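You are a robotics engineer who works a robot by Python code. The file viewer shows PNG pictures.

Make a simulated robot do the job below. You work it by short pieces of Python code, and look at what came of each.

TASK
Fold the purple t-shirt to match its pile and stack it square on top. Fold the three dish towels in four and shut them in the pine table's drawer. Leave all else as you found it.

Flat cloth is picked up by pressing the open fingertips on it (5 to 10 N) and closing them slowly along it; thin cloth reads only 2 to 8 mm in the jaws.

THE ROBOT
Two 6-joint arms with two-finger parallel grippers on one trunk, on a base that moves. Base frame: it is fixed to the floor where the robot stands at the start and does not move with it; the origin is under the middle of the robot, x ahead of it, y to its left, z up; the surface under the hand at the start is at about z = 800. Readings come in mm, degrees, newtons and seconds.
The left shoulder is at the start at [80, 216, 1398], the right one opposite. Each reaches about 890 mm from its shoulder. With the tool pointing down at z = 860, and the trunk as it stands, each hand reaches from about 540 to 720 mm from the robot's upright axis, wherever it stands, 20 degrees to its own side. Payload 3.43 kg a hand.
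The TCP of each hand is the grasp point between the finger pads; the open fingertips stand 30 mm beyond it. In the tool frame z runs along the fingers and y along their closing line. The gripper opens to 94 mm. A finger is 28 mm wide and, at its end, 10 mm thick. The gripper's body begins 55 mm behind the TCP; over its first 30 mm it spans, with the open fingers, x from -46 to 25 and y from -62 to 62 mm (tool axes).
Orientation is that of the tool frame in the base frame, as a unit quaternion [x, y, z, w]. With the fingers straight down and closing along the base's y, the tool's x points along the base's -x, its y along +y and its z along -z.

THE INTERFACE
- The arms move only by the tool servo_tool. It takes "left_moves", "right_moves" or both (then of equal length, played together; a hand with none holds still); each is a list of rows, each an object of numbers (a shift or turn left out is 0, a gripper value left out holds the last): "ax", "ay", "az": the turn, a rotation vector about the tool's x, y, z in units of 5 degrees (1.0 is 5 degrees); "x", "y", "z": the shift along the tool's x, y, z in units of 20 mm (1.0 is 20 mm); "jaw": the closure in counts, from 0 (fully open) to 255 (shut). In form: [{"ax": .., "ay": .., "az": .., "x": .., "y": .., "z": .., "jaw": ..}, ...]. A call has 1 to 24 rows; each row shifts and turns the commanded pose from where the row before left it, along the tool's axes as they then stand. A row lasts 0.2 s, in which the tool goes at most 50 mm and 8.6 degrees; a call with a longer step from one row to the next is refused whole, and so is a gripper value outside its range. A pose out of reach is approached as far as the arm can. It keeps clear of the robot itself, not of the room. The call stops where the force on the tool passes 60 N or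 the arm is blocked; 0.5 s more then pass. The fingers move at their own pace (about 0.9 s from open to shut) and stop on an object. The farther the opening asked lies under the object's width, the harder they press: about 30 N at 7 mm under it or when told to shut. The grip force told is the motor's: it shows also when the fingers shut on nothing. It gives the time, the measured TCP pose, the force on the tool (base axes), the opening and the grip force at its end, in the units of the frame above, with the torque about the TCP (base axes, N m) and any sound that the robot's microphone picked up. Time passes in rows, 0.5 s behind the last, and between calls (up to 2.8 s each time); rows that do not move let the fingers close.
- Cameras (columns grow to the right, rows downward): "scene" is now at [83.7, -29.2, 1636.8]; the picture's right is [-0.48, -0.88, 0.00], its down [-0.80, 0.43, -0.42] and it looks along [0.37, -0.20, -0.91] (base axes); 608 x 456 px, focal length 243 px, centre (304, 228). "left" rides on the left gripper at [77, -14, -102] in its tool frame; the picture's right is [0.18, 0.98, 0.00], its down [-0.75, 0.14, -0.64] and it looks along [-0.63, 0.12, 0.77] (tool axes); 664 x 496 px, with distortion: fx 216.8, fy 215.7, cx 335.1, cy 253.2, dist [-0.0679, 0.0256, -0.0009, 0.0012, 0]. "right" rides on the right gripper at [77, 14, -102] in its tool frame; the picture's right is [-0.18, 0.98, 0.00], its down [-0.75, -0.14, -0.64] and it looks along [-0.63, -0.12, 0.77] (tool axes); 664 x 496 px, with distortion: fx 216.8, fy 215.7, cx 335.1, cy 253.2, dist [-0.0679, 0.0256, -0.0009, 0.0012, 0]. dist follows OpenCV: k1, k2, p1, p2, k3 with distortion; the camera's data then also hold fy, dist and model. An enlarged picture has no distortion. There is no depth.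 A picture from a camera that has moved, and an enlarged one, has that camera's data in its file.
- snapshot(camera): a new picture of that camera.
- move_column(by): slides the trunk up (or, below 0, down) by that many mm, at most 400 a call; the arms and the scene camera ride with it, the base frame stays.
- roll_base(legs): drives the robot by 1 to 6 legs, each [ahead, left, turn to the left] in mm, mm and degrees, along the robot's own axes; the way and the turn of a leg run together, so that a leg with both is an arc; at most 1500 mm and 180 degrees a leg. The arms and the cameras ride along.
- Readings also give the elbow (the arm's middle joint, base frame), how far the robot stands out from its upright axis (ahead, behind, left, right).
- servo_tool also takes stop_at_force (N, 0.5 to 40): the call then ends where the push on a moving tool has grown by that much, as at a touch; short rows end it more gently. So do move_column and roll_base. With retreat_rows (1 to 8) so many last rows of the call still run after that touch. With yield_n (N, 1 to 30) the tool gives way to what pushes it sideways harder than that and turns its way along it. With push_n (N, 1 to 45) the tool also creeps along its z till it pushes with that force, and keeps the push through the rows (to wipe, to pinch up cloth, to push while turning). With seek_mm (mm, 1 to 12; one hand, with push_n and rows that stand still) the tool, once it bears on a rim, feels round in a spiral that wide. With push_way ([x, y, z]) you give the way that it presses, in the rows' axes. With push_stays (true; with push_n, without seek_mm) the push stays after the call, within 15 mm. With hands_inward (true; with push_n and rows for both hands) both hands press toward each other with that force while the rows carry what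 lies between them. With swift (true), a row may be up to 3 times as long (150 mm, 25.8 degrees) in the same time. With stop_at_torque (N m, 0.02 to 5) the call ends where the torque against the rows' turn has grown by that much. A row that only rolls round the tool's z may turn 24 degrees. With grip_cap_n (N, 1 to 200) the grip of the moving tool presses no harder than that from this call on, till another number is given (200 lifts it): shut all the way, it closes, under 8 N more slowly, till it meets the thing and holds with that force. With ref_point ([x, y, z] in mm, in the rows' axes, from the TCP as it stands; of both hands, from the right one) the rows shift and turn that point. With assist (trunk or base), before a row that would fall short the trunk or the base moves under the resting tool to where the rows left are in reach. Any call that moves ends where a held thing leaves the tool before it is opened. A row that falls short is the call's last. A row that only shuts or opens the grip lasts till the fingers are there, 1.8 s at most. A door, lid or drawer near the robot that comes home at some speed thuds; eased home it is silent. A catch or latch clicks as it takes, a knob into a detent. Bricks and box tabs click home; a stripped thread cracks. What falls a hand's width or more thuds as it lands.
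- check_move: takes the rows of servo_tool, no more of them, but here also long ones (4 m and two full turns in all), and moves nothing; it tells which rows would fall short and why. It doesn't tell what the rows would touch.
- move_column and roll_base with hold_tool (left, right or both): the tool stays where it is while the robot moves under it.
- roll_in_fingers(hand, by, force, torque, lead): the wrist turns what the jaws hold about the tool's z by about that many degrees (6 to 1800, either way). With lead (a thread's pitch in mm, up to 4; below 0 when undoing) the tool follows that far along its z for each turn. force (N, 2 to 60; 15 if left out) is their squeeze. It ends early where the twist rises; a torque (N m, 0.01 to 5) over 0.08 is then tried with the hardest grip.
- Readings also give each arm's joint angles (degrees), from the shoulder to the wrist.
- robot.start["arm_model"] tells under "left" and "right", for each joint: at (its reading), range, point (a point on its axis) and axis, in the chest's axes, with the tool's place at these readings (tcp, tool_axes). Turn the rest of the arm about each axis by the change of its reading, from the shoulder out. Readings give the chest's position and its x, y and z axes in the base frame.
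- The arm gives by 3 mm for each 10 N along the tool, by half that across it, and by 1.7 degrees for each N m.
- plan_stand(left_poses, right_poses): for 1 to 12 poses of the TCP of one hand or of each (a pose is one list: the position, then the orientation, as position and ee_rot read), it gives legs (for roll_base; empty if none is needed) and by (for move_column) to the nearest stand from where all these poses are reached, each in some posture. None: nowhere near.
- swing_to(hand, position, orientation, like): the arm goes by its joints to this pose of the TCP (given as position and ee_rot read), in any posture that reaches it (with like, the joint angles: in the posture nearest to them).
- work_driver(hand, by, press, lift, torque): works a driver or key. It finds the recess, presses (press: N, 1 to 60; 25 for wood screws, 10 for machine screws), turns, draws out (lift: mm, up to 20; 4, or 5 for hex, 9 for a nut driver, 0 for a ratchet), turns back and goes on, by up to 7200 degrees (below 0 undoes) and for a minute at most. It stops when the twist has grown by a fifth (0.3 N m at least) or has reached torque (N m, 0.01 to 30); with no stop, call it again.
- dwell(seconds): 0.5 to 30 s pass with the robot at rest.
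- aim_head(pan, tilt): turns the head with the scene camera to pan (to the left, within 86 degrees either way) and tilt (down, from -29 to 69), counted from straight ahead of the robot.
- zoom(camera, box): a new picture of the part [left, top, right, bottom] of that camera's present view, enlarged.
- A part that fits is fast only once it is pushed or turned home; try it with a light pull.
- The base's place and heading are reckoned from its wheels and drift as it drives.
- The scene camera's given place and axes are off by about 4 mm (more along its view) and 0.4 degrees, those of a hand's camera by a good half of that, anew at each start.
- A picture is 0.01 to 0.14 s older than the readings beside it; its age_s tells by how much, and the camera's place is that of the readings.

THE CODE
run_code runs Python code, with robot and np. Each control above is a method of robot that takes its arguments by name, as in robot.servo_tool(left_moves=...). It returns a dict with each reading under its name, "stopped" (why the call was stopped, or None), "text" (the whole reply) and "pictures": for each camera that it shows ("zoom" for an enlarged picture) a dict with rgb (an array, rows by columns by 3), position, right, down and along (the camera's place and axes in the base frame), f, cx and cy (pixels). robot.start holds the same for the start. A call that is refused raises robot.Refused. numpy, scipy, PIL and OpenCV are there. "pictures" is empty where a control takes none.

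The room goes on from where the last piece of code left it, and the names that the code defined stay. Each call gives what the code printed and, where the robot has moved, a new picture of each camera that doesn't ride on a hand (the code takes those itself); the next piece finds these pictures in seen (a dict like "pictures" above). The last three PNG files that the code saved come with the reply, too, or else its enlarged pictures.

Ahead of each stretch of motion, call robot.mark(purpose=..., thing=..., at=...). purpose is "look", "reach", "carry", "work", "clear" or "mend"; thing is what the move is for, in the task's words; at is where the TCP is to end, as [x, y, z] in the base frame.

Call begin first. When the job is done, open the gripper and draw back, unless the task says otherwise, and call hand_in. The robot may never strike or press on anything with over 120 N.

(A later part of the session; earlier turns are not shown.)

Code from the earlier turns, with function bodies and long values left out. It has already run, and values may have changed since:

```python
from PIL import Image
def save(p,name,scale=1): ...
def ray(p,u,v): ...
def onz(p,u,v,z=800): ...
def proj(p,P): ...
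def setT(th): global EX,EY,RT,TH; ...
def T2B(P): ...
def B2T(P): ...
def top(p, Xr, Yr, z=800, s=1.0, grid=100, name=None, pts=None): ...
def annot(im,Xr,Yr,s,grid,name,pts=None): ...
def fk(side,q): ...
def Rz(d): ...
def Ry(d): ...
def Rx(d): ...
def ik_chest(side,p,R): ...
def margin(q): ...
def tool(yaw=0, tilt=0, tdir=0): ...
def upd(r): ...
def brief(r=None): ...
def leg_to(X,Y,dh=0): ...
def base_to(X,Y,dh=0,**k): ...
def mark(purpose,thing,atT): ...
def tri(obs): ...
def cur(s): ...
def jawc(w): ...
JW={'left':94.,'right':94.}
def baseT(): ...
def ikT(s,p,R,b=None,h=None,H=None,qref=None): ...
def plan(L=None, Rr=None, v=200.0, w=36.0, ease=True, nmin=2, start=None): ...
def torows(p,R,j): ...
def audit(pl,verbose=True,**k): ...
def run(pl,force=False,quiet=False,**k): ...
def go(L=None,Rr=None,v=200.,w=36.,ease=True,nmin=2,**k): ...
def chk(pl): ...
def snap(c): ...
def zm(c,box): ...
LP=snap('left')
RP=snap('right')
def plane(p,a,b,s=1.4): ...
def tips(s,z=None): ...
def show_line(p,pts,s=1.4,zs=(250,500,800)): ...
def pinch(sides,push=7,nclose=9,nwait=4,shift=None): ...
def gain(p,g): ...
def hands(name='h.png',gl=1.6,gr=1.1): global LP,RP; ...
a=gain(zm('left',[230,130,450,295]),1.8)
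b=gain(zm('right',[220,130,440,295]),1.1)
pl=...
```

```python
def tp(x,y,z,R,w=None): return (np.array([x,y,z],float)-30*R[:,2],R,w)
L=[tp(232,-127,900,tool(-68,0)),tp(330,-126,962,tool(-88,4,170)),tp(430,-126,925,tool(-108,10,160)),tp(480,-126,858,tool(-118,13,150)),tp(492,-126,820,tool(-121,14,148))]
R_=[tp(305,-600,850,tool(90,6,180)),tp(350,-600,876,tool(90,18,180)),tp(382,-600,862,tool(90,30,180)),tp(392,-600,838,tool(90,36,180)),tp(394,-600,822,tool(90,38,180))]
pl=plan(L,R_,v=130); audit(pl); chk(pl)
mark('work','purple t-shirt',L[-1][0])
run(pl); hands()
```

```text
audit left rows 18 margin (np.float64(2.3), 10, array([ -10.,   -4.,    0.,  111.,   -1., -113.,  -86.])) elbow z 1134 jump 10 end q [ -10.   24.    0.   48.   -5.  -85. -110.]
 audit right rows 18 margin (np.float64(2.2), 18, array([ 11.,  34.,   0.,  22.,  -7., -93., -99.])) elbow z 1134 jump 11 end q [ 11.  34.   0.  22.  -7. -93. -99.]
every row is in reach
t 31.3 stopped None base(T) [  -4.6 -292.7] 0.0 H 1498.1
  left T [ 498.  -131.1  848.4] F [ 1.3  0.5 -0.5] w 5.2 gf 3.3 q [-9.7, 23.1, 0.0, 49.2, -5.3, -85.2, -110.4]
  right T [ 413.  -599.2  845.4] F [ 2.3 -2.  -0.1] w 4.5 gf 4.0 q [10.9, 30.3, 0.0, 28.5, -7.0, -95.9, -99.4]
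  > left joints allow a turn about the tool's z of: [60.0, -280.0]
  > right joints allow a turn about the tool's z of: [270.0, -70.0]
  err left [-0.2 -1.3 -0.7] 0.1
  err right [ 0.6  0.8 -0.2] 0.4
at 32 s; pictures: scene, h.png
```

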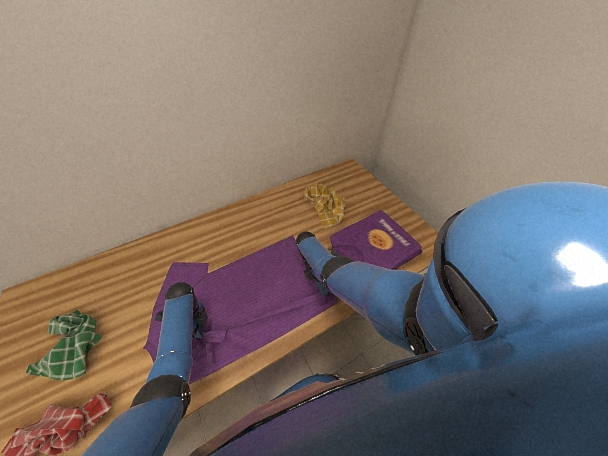

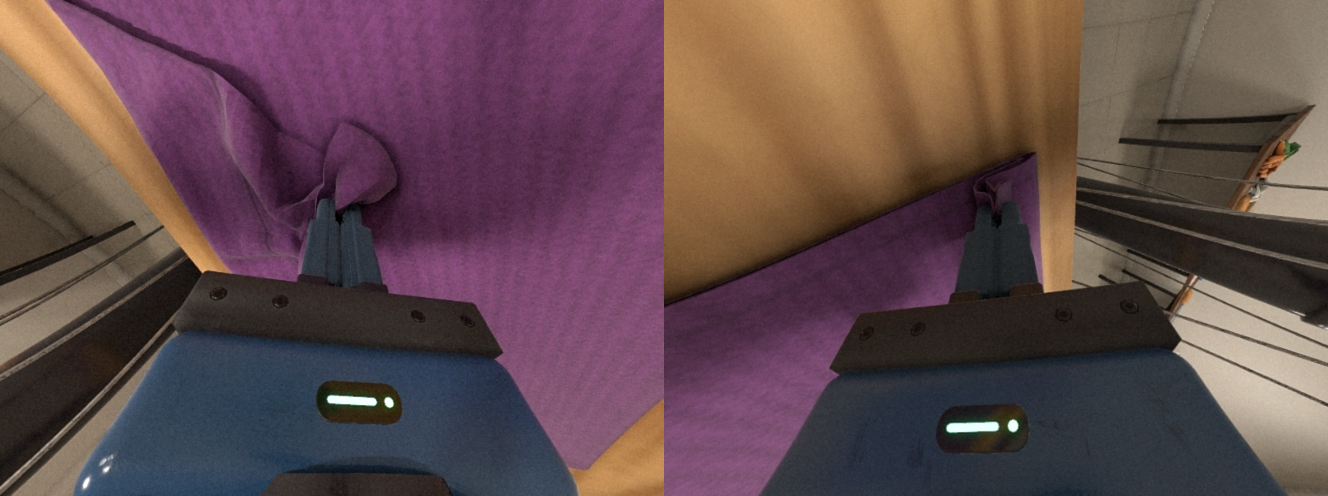

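```python
Z=zm('scene',[130,215,370,435]); save(Z,'z.png',1.6)
top(Z,(200,900),(-750,200),z=805,s=1.1,grid=50,name='t0.png');
```

```text
at 32 s; pictures: z.png, t0.png
```

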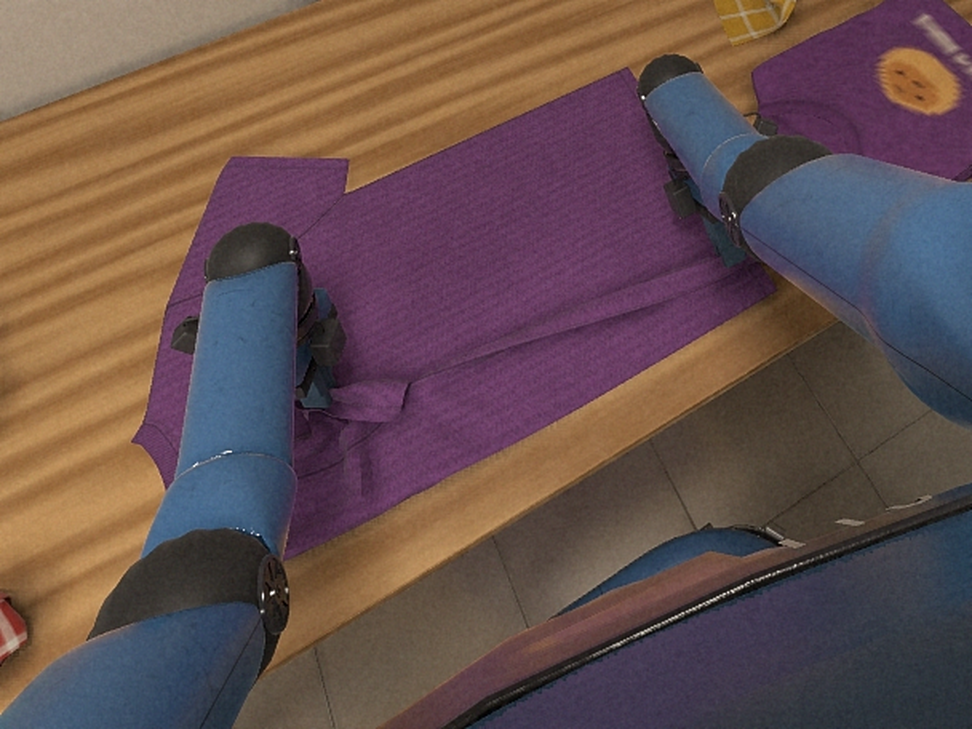

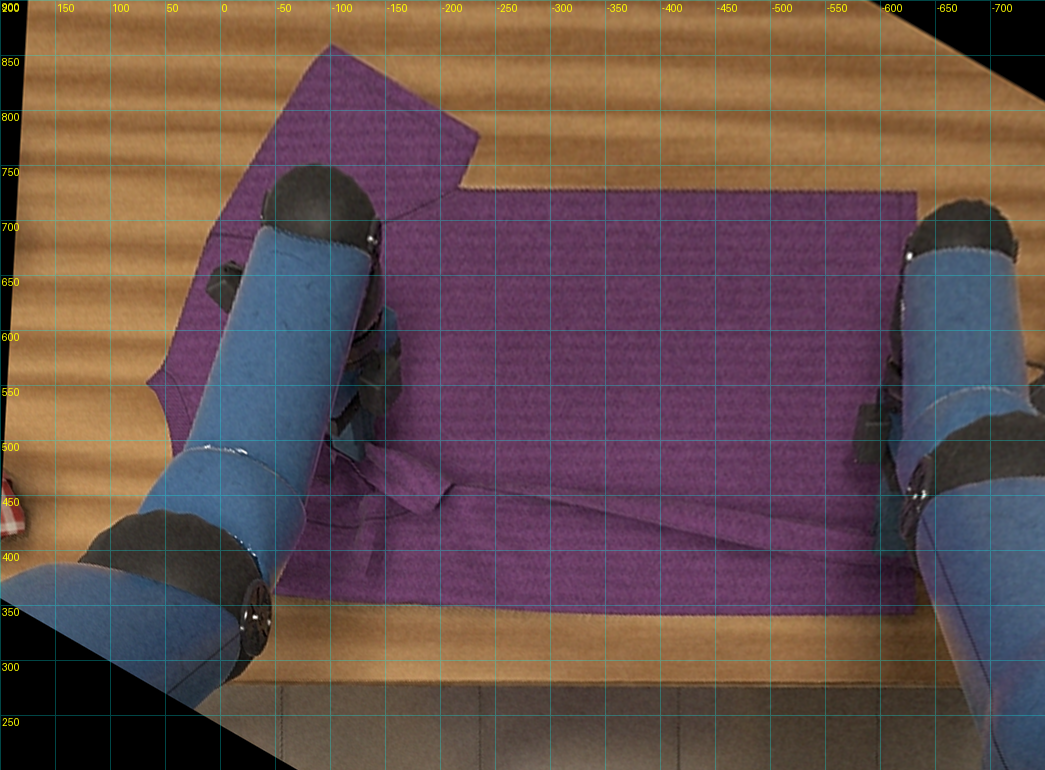

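```python
top(gain(LP,1.7),(280,620),(-300,120),z=806,s=2.2,grid=50,name='l.png',pts=tips('left'))
save(gain(zm('right',[260,110,420,230]),1.3),'r.png',1.3)
```

```text
at 32 s; pictures: l.png, r.png
```

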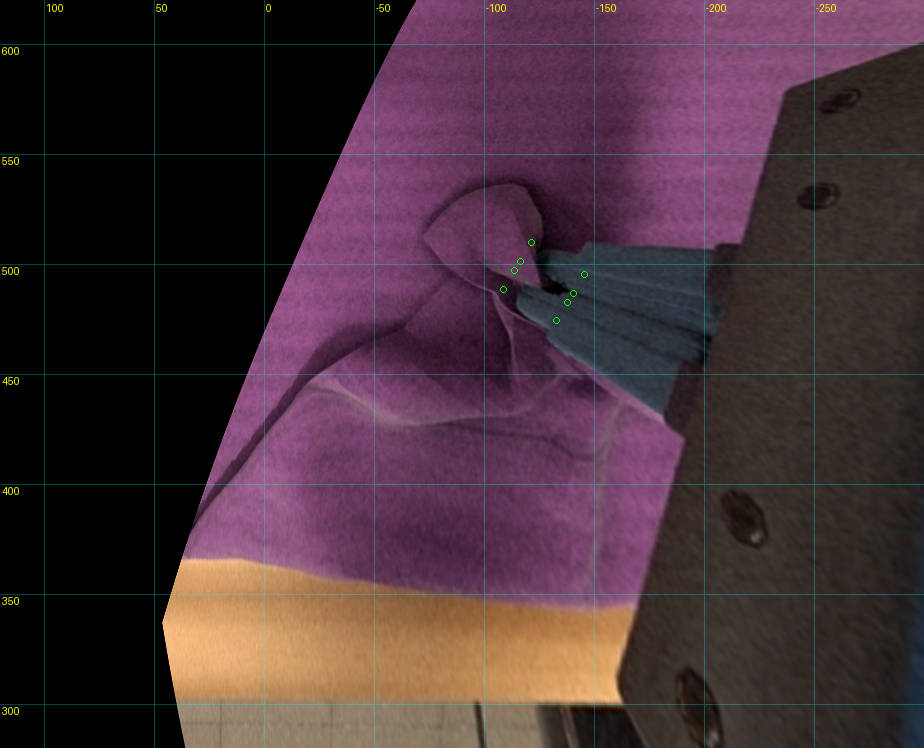

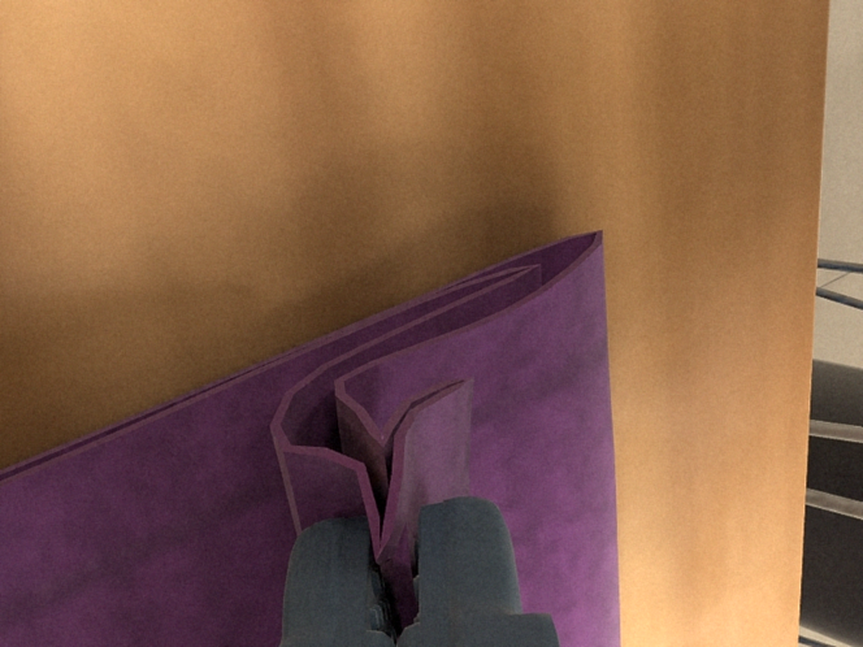

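```python
mark('work','purple t-shirt',[512,-134,850])
go([tp(508,-130,820,tool(-121,12,148))],[tp(399,-600,820,tool(90,30,180))],v=60,quiet=True)
mark('clear','purple t-shirt',[530,-150,930])
pl=plan([tp(512,-132,824,tool(-120,10,148),30),tp(535,-146,838,tool(-116,3,148),45),tp(550,-150,900,tool(-105,6,0),50)],
        [tp(402,-600,824,tool(90,20,180),30),tp(440,-600,832,tool(90,6,180),45),tp(480,-610,900,tool(90,0),50)],v=90,w=25); audit(pl); run(pl)
hands()
Z=zm('scene',[130,215,370,435]); top(Z,(200,900),(-750,200),z=805,s=1.1,grid=50,name='t0.png');
```

```text
audit left rows 11 margin (np.float64(24.0), 0, array([ -10.,   27.,    0.,   44.,   -5.,  -82., -110.])) elbow z 1161 jump 5 end q [ -9.  16.   0.  75.  -1. -86. -96.]
 audit right rows 11 margin (np.float64(17.0), 1, array([  12.,   19.,    0.,   52.,   -6.,  -98., -101.])) elbow z 1146 jump 8 end q [  14.   10.    0.   85.    0.  -94. -104.]
t 36.0 stopped None base(T) [  -4.7 -292.7] 0.0 H 1498.1
  left T [ 546.4 -150.3  929.7] F [ 2.3  0.4 -0.1] w 49.7 gf 0.0 q [-9.3, 15.6, 0.0, 76.6, -1.2, -86.1, -95.7]
  right T [ 479.9 -610.3  929.4] F [-0.7 -0.9 -0.1] w 49.3 gf 0.0 q [14.2, 9.3, 0.0, 85.3, 0.3, -94.8, -104.3]
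  > left joints allow a turn about the tool's z of: [70.0, -260.0]
  > right joints allow a turn about the tool's z of: [270.0, -60.0]
  err left [-0.5 -0.3 -0.1] 0.3
  err right [-0.1 -0.3 -0.6] 0.4
at 36 s; pictures: scene, h.png, t0.png
```

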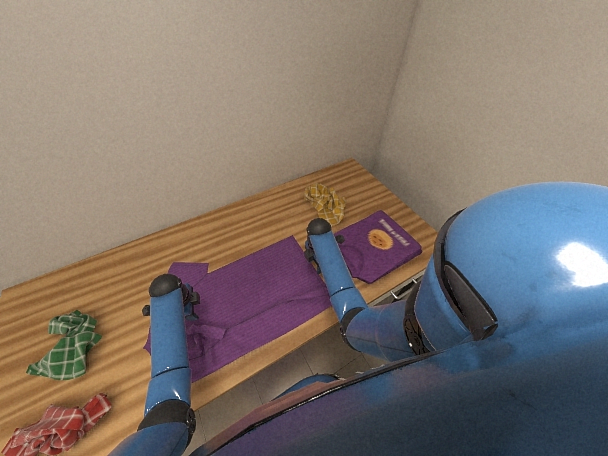

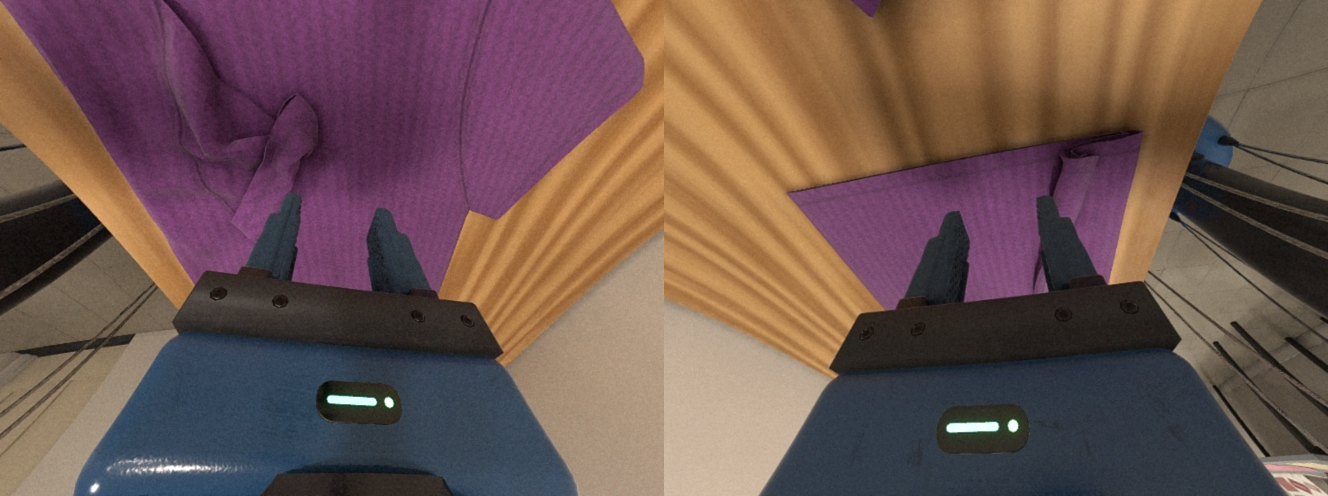

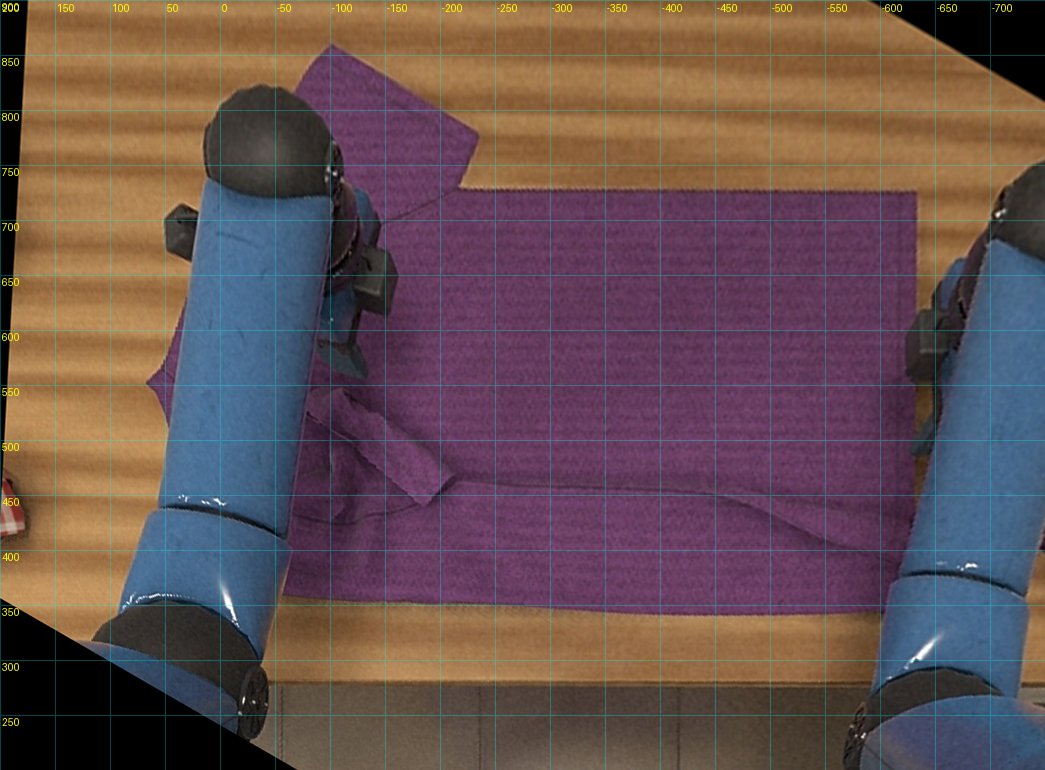

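```python
Z=gain(zm('left',[90,0,390,260]),1.9); top(Z,(330,620),(-260,60),z=808,s=2.6,grid=50,name='l.png')
Z=gain(zm('right',[330,100,510,280]),1.3); top(Z,(320,520),(-660,-400),z=810,s=3,grid=50,name='r.png'); save(Z,'z.png',1.3)
```

```text
at 36 s; pictures: l.png, r.png, z.png
```

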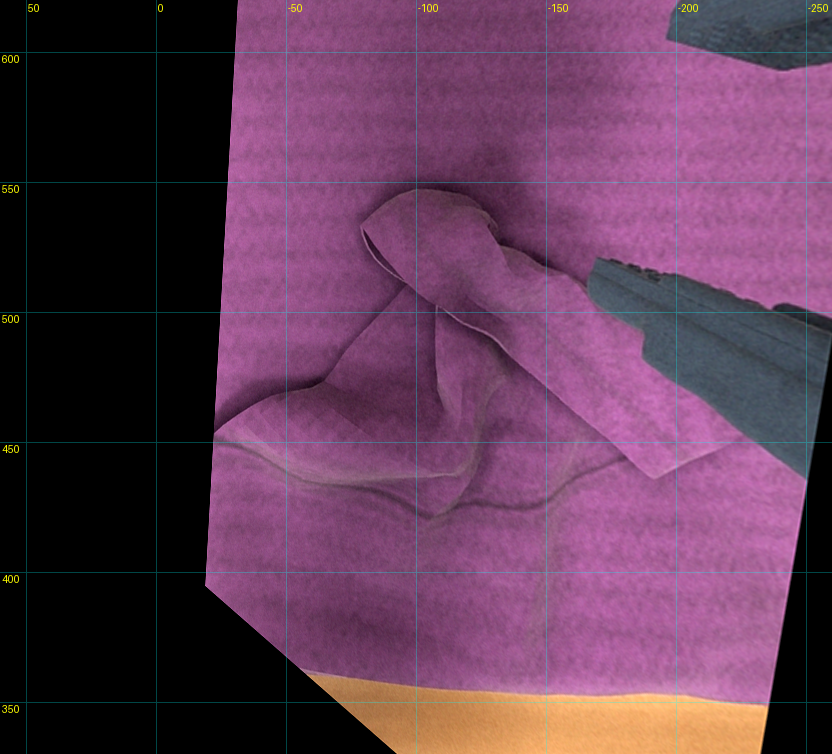

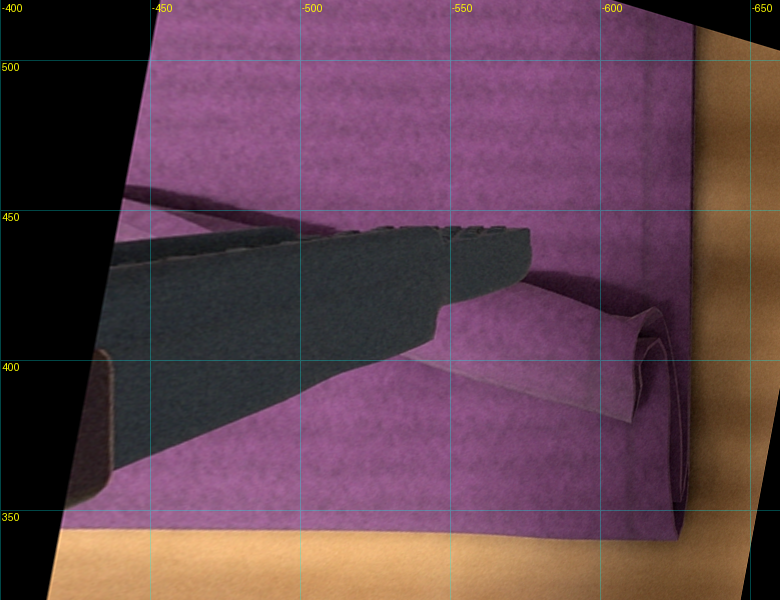

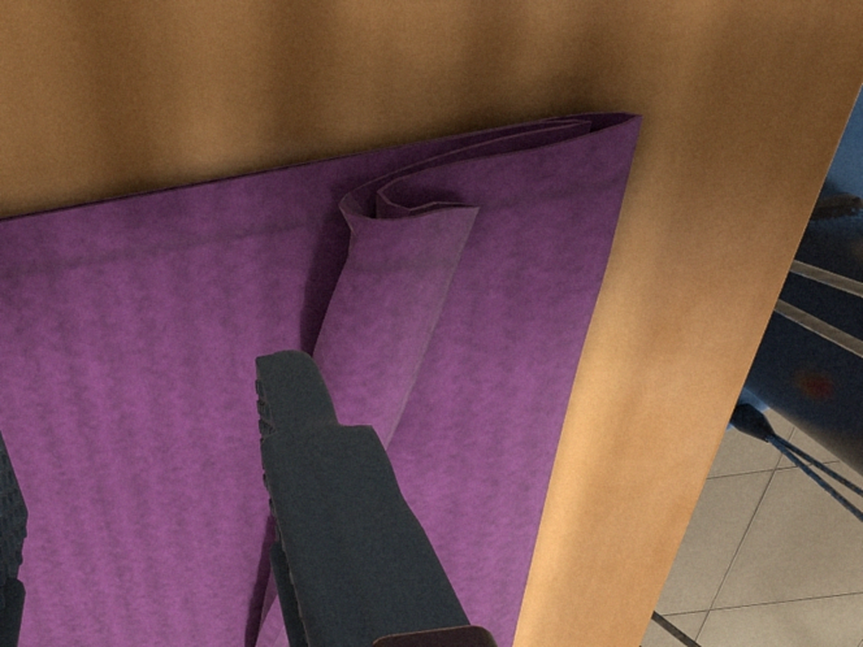

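```python
dL=np.array([0.94,-0.34]); yl=-110
a=np.array([462,-112])+dL*38; b=a+dL*95
L=[tp(a[0]-6,a[1],850,tool(yl),76),tp(a[0],a[1],814,tool(yl)),tp(*(a+dL*25),811,tool(yl)),tp(b[0],b[1],811,tool(yl)),tp(*(b+dL*15),830,tool(yl)),tp(*(b+dL*20),875,tool(-115))]
R_=[tp(404,-592,850,tool(90),76),tp(408,-592,814,tool(90)),tp(430,-592,811,tool(90)),tp(498,-592,811,tool(90)),tp(513,-594,830,tool(90)),tp(530,-598,875,tool(90))]
pl=plan(L,R_,v=110); audit(pl)
```

```text
audit left rows 15 margin (-99, 11, 'out of reach') elbow z 1149 jump 12 end q [  -8.   33.    0.   32.    0.  -65. -102.]
 audit right rows 15 margin (np.float64(20.3), 1, array([  14.,    7.,    0.,   87.,    0.,  -95., -104.])) elbow z 1135 jump 6 end q [  11.   18.    0.   68.   -0.  -87. -101.]
at 36 s; pictures: none, as the robot has not moved
```

```python
def fp(x,y,z,R,w,sg):
    # pose that puts the inner tip edge of the finger on side sg (tool y) at the point
    return (np.array([x,y,z],float)-30*R[:,2]-sg*(w/2)*R[:,1],R,w)
RL=tool(yl,15,-20); RR=tool(90,15,0); print(RL[:,1],RR[:,1])
a=np.array([464,-113]); b=a+dL*100
L=[fp(a[0]-8,a[1],850,RL,70,-1),fp(a[0],a[1],816,RL,70,-1),fp(*(a+dL*25),813,RL,70,-1),fp(b[0],b[1],813,RL,70,-1),fp(*(b+dL*12),832,RL,66,-1),fp(*(b+dL*20),880,tool(-116,10,-20),50,-1)]
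R_=[fp(366,-592,850,RR,70,1),fp(371,-592,816,RR,70,1),fp(394,-592,813,RR,70,1),fp(462,-592,813,RR,70,1),fp(476,-594,832,RR,66,1),fp(505,-598,880,tool(90,8),50,1)]
pl=plan(L,R_,v=110); audit(pl)
mark('work','purple t-shirt',L[3][0]); run(pl)
hands()
```

```text
[ 0.90767337 -0.33036609  0.25881905] [-9.65925826e-01  2.22044605e-16 -2.58819045e-01]
 audit left rows 15 margin (np.float64(29.3), 1, array([ -9.,  13.,   0.,  80.,  -1., -86., -97.])) elbow z 1136 jump 6 end q [  -9.   23.    0.   62.    2.  -75. -108.]
 audit right rows 15 margin (np.float64(20.5), 0, array([  14.,   10.,    0.,   84.,    0.,  -95., -104.])) elbow z 1134 jump 7 end q [  12.   12.    0.   78.    2.  -82. -102.]
t 39.6 stopped None base(T) [  -4.7 -292.7] 0.0 H 1498.1
  left T [ 593.8 -162.2  913.6] F [ 1.2  0.5 -0.7] w 49.7 gf 0.1 q [-8.4, 22.7, 0.0, 62.8, 2.3, -75.7, -107.9]
  right T [ 525.8 -597.6  913.4] F [-0.8 -0.5  1.4] w 49.7 gf 0.1 q [12.0, 11.6, 0.0, 79.0, 1.8, -82.5, -101.8]
  > left joints allow a turn about the tool's z of: [60.0, -280.0]
  > right joints allow a turn about the tool's z of: [270.0, -70.0]
  err left [-0.2  0.6 -0.3] 0.3
  err right [0.2 0.4 0.2] 0.3
at 40 s; pictures: scene, h.png
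```

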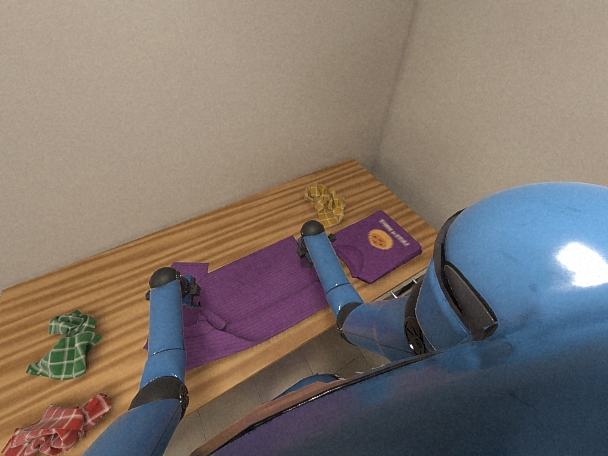

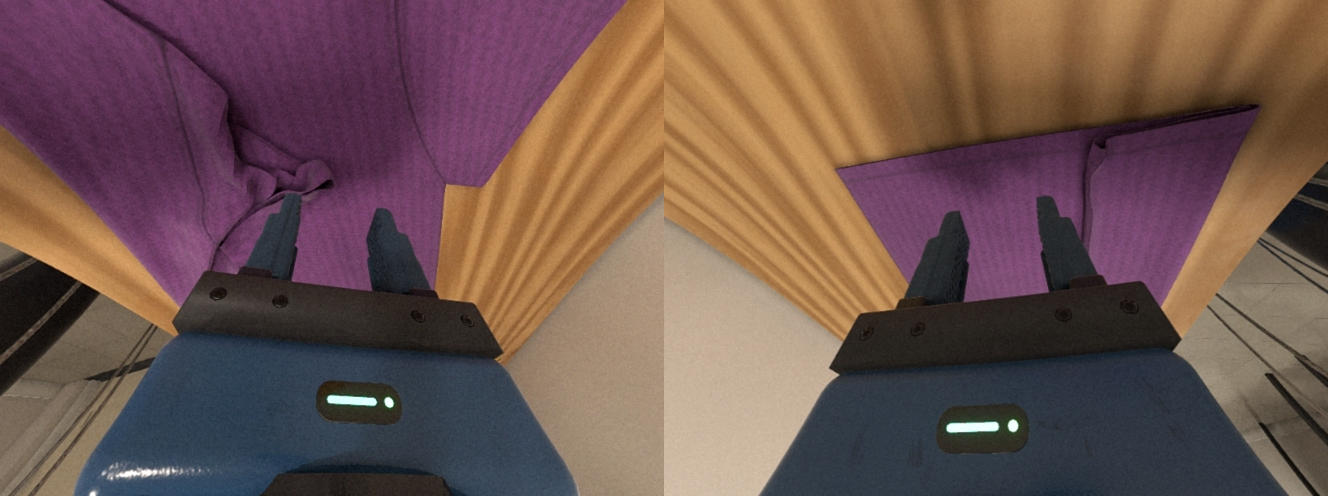

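```python
Z=zm('scene',[130,215,370,435]); top(Z,(200,900),(-750,200),z=805,s=1.1,grid=50,name='t0.png');
top(gain(LP,1.9),(330,700),(-300,80),z=808,s=2.2,grid=50,name='l.png')
Z=gain(zm('right',[380,70,620,250]),1.3); save(Z,'z.png',1.3)
```

```text
at 40 s; pictures: t0.png, l.png, z.png
```

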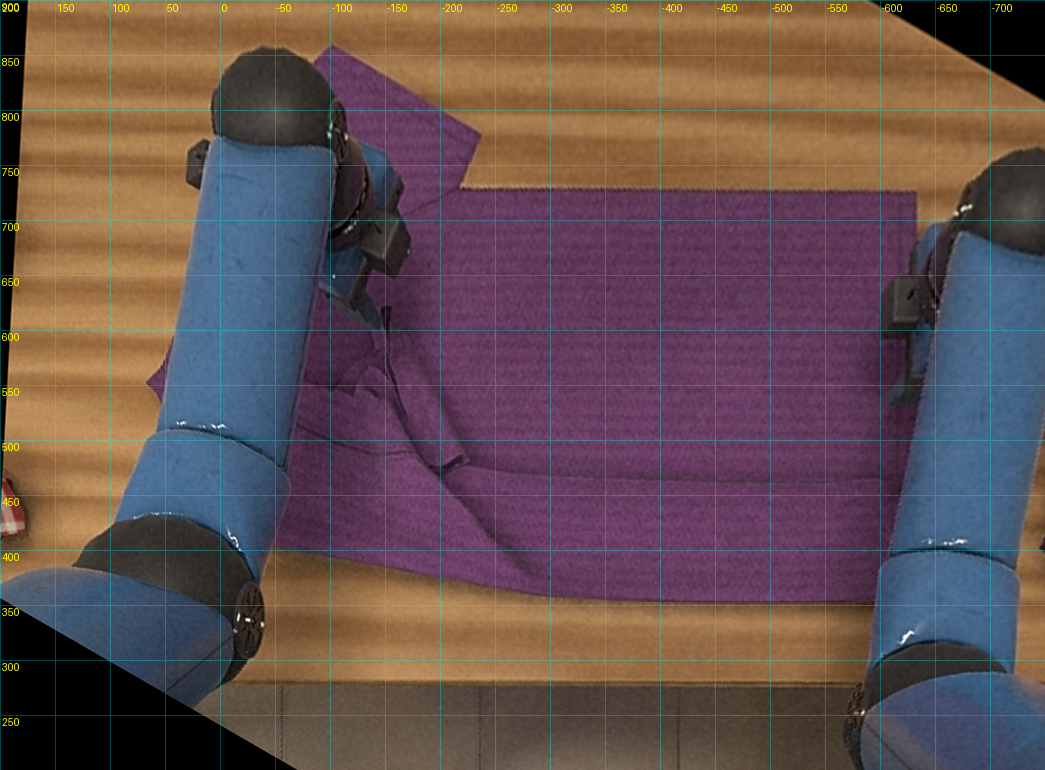

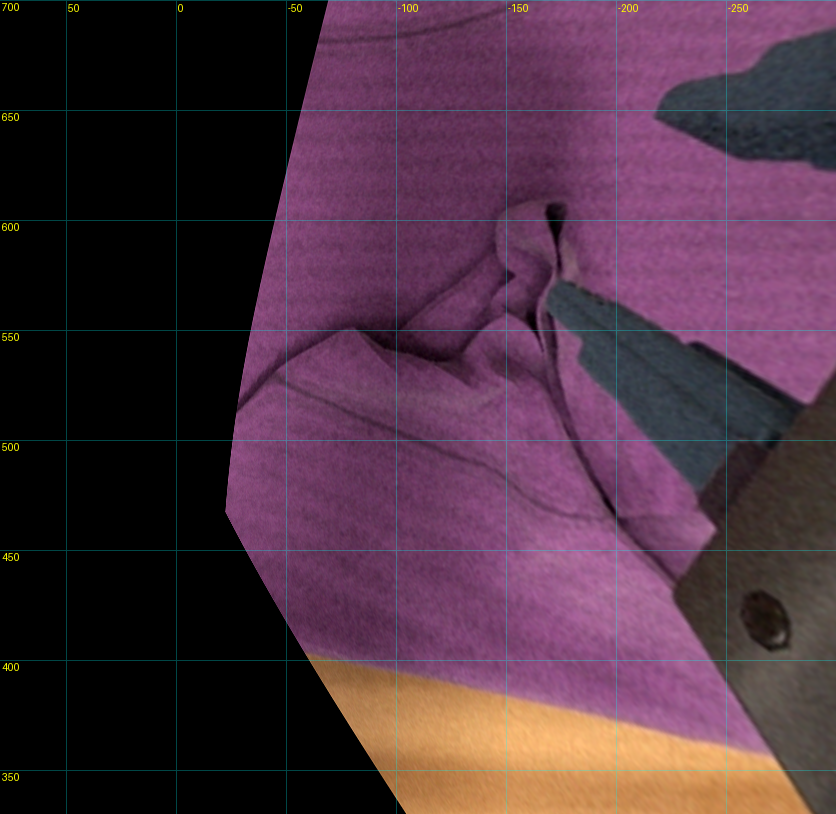

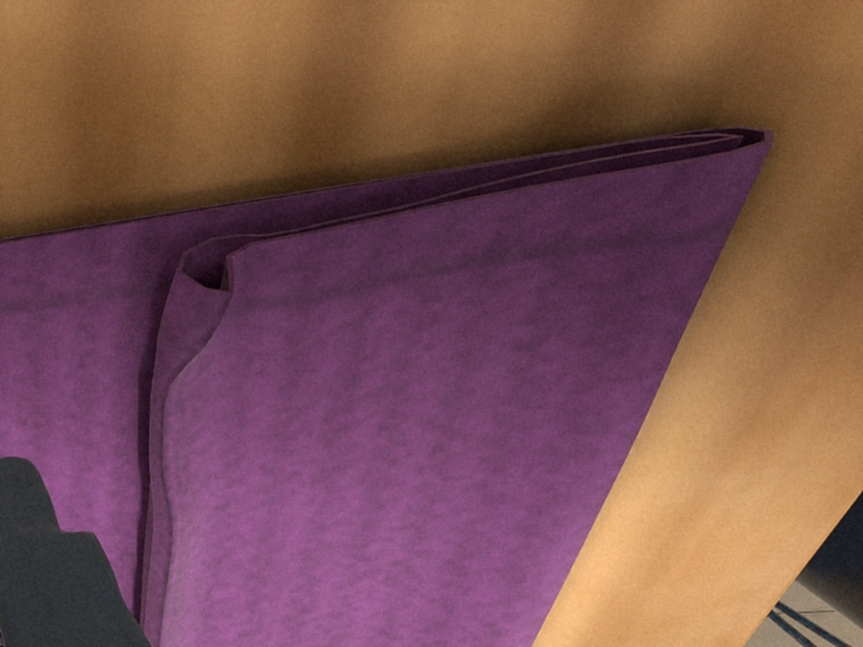

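```python
ZA=zm('left',[200,100,380,235]); save(gain(ZA,2.2),'l.png',1.5)
ZB=zm('scene',[170,275,270,350]); save(gain(ZB,1.4),'s.png',1.6)
```

```text
at 40 s; pictures: l.png, s.png
```

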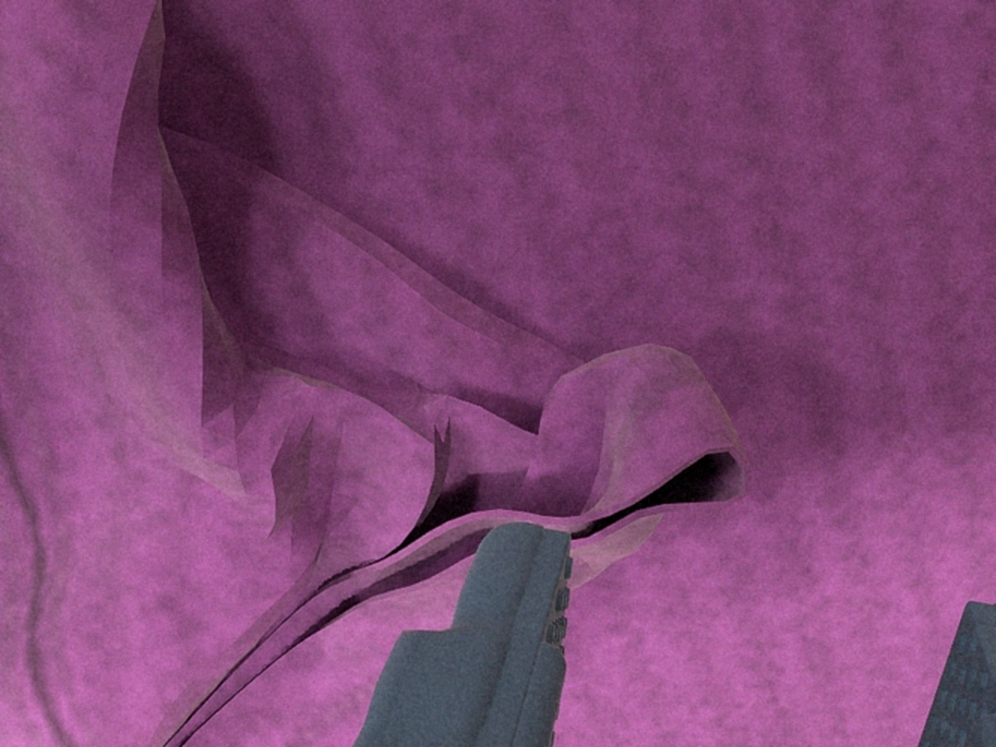

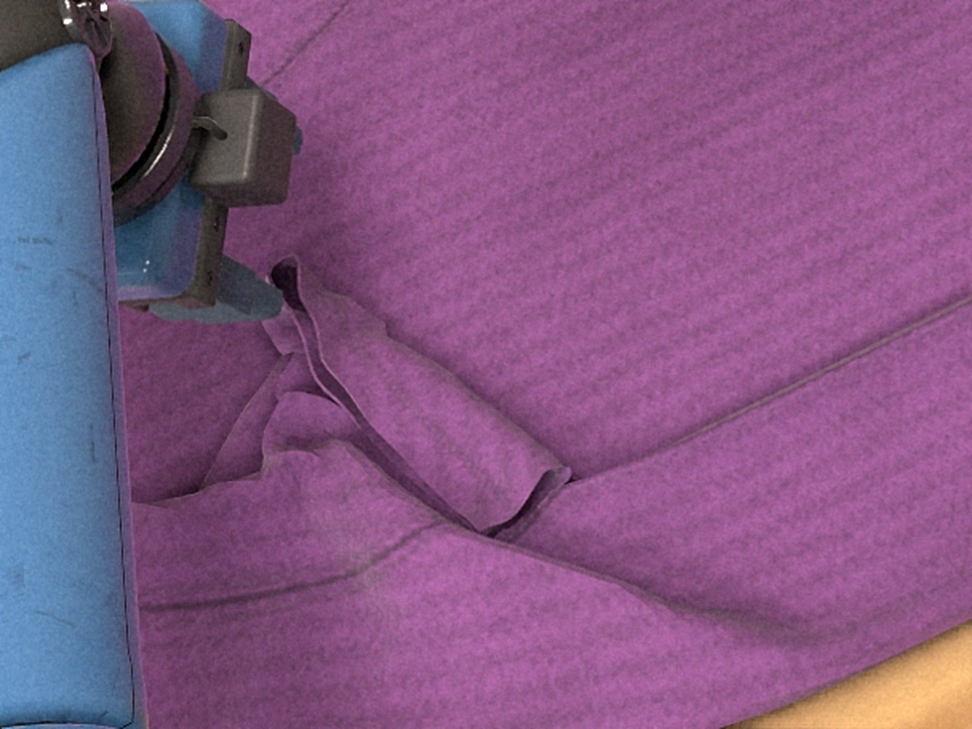

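```python
print('tip',tri([(ZA,738/1.5,470/1.5),(ZB,284/1.6,261/1.6)]))
print('neck of opening',tri([(ZA,590/1.5,525/1.5),(ZB,305/1.6,315/1.6)]))
print('mid',tri([(ZA,400/1.5,560/1.5),(ZB,335/1.6,385/1.6)]))
for z in (820,835):
    print(z,[B2T(onz(ZB,u/1.6,v/1.6,z))[:2].round() for u,v in [(284,261),(305,315),(335,385),(400,455),(485,530)]],[B2T(onz(ZA,u/1.5,v/1.5,z))[:2].round() for u,v in [(738,470),(590,525),(400,560),(250,660)]])
```

```text
tip (array([ 605.5, -159.3,  835.3]), [1.9, 1.9])
neck of opening (array([ 579.9, -160.5,  834.4]), [1.7, 1.7])
mid (array([ 548.4, -160.3,  827.8]), [0.5, 0.5])
820 [array([ 612., -155.]), array([ 586., -157.]), array([ 553., -159.]), array([ 514., -173.]), array([ 470., -193.])] [array([ 608., -168.]), array([ 580., -168.]), array([ 546., -163.]), array([ 512., -172.])]
835 [array([ 604., -158.]), array([ 578., -159.]), array([ 545., -162.]), array([ 507., -176.]), array([ 464., -195.])] [array([ 607., -161.]), array([ 581., -162.]), array([ 550., -157.]), array([ 519., -165.])]
at 40 s; pictures: none, as the robot has not moved
```

```python
def close(sides,n=3):
    mv={s+'_moves':[dict(jaw=jawc(JW[s]*(1-(i+1)/n))) for i in range(n)]+[dict(jaw=255)]*2 for s in sides}
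    for s in sides: JW[s]=0.
    r=upd(robot.servo_tool(**mv)); brief(r); return r
RG=tool(-180,14,0)
mark('mend','purple t-shirt',tp(592,-160,818,RG)[0])
go([tp(586,-160,862,RG,44),tp(592,-160,818,RG,44)],v=90)
close(['left'])
ZA=zm('left',[230,130,450,295]); save(gain(ZA,2.2),'l.png',1.2)
```

```text
t 42.7 stopped None base(T) [  -4.6 -292.7] 0.0 H 1498.1
  left T [ 584.9 -160.4  847.3] F [ 0.5 -0.1 -0.2] w 43.8 gf 0.0 q [-10.2, 22.4, 0.0, 50.1, -2.8, -58.7, -168.8]
  right T [ 525.7 -597.6  913.2] F [-1.  -0.9  1.9] w 49.7 gf 0.0 q [12.0, 11.5, 0.0, 79.0, 1.8, -82.5, -101.8]
  > left joints allow a turn about the tool's z of: [0.0, -340.0]
  err left [ 0.1 -0.4  0.2] 0.1
t 49.4 stopped None base(T) [  -4.7 -292.7] 0.0 H 1498.1
  left T [ 584.6 -159.9  847. ] F [1.2 0.  0.2] w 4.5 gf 2.9 q [-10.1, 22.3, 0.0, 50.2, -2.8, -58.7, -168.9]
  right T [ 525.8 -597.6  913.2] F [-1.2 -0.7  1.6] w 49.7 gf 0.0 q [12.0, 11.5, 0.0, 79.0, 1.8, -82.5, -101.8]
  > left joints allow a turn about the tool's z of: [0.0, -340.0]
at 49 s; pictures: scene, l.png
```

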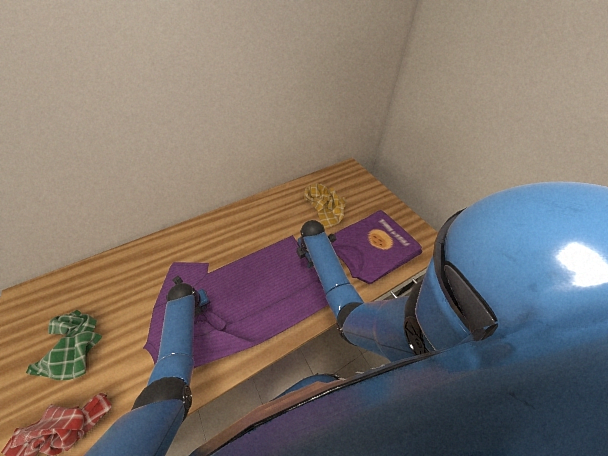

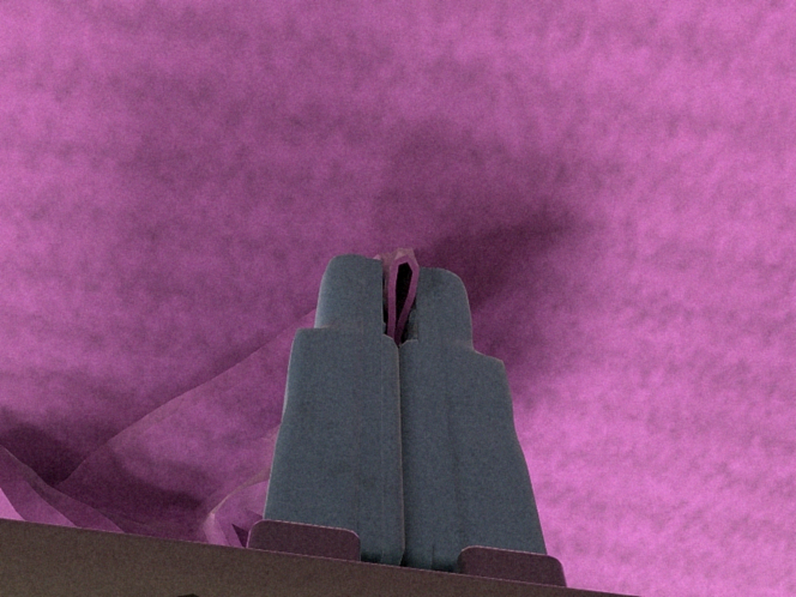

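```python
L=[tp(565,-150,880,tool(-168,10,0)),tp(470,-125,965,tool(-145,8,0)),tp(350,-106,985,tool(-118,10,0)),tp(225,-103,962,tool(-90,15,0))]
pl=plan(L,v=170); audit(pl); chk(pl)
mark('mend','purple t-shirt',L[-1][0]); run(pl)
LP=snap('left'); save(gain(LP,1.8),'l.png',1.3)
Z=zm('scene',[130,215,370,435]); top(Z,(200,900),(-750,200),z=805,s=1.1,grid=50,name='t0.png');
```

```text
audit left rows 15 margin (np.float64(3.4), 0, array([ -10.,   23.,    0.,   49.,   -3.,  -58., -169.])) elbow z 1134 jump 11 end q [-16. -44.   0. 137.  -4. -78. -73.]
every row is in reach
t 52.9 stopped None base(T) [  -4.7 -292.7] 0.0 H 1498.1
  left T [ 218.1 -103.   991.5] F [ 1.1  0.3 -1. ] w 3.1 gf 30.4 q [-16.2, -44.7, 0.0, 136.9, -4.3, -77.8, -73.7]
  right T [ 525.7 -597.5  913.2] F [-1.  -0.8  1.3] w 49.7 gf 0.1 q [12.0, 11.5, 0.0, 79.0, 1.8, -82.5, -101.8]
  > left joints allow a turn about the tool's z of: [100.0, -240.0]
  err left [0.8 0.  0.5] 0.3
at 54 s; pictures: scene, l.png, t0.png
```

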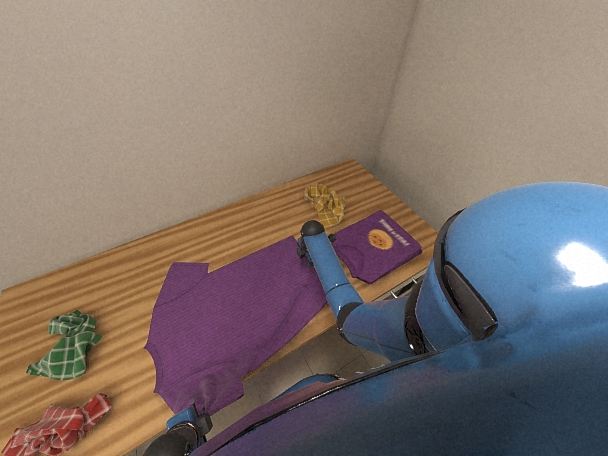

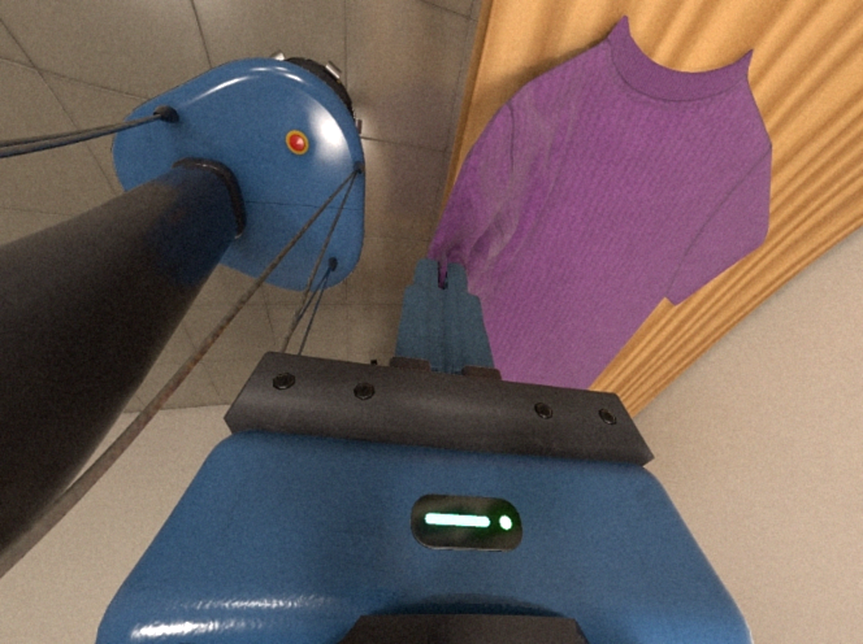

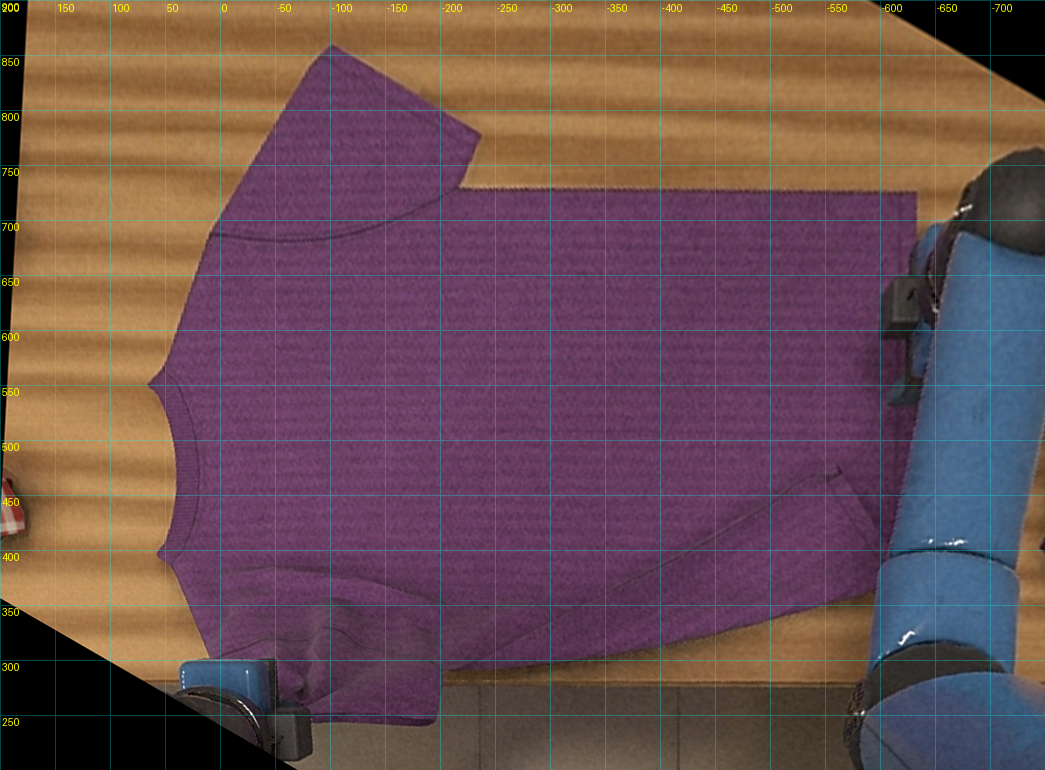

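```python
L=[tp(290,-103,950,tool(-98,8,0)),tp(380,-103,925,tool(-108,0,0)),tp(470,-103,890,tool(-116,4,150)),tp(540,-103,850,tool(-120,4,150)),tp(568,-103,824,tool(-121,0,150))]
pl=plan(L,v=130); audit(pl); chk(pl)
mark('work','purple t-shirt',L[-1][0]); run(pl)
LP=snap('left'); top(gain(LP,1.9),(300,700),(-300,100),z=808,s=2.0,grid=50,name='l.png')
Z=zm('scene',[130,215,370,435]); top(Z,(200,900),(-750,200),z=805,s=1.1,grid=50,name='t0.png');
```

```text
audit left rows 16 margin (np.float64(10.3), 0, array([-16., -44.,   0., 137.,  -4., -78., -73.])) elbow z 1134 jump 10 end q [  -3.   28.    0.   42.   -0.  -71. -118.]
every row is in reach
t 57.8 stopped None base(T) [  -4.7 -292.7] 0.0 H 1498.1
  left T [ 567.3 -103.4  853.5] F [ 1.3  0.5 -1.8] w 3.1 gf 29.5 q [-3.0, 27.4, 0.0, 44.3, 0.0, -71.7, -117.9]
  right T [ 525.7 -597.6  913.2] F [-1.4 -1.4  1.3] w 49.7 gf 0.1 q [12.0, 11.5, 0.0, 79.0, 1.8, -82.5, -101.8]
  > left joints allow a turn about the tool's z of: [50.0, -290.0]
  err left [-0.7 -0.4 -0.5] 0.2
at 58 s; pictures: scene, l.png, t0.png
```

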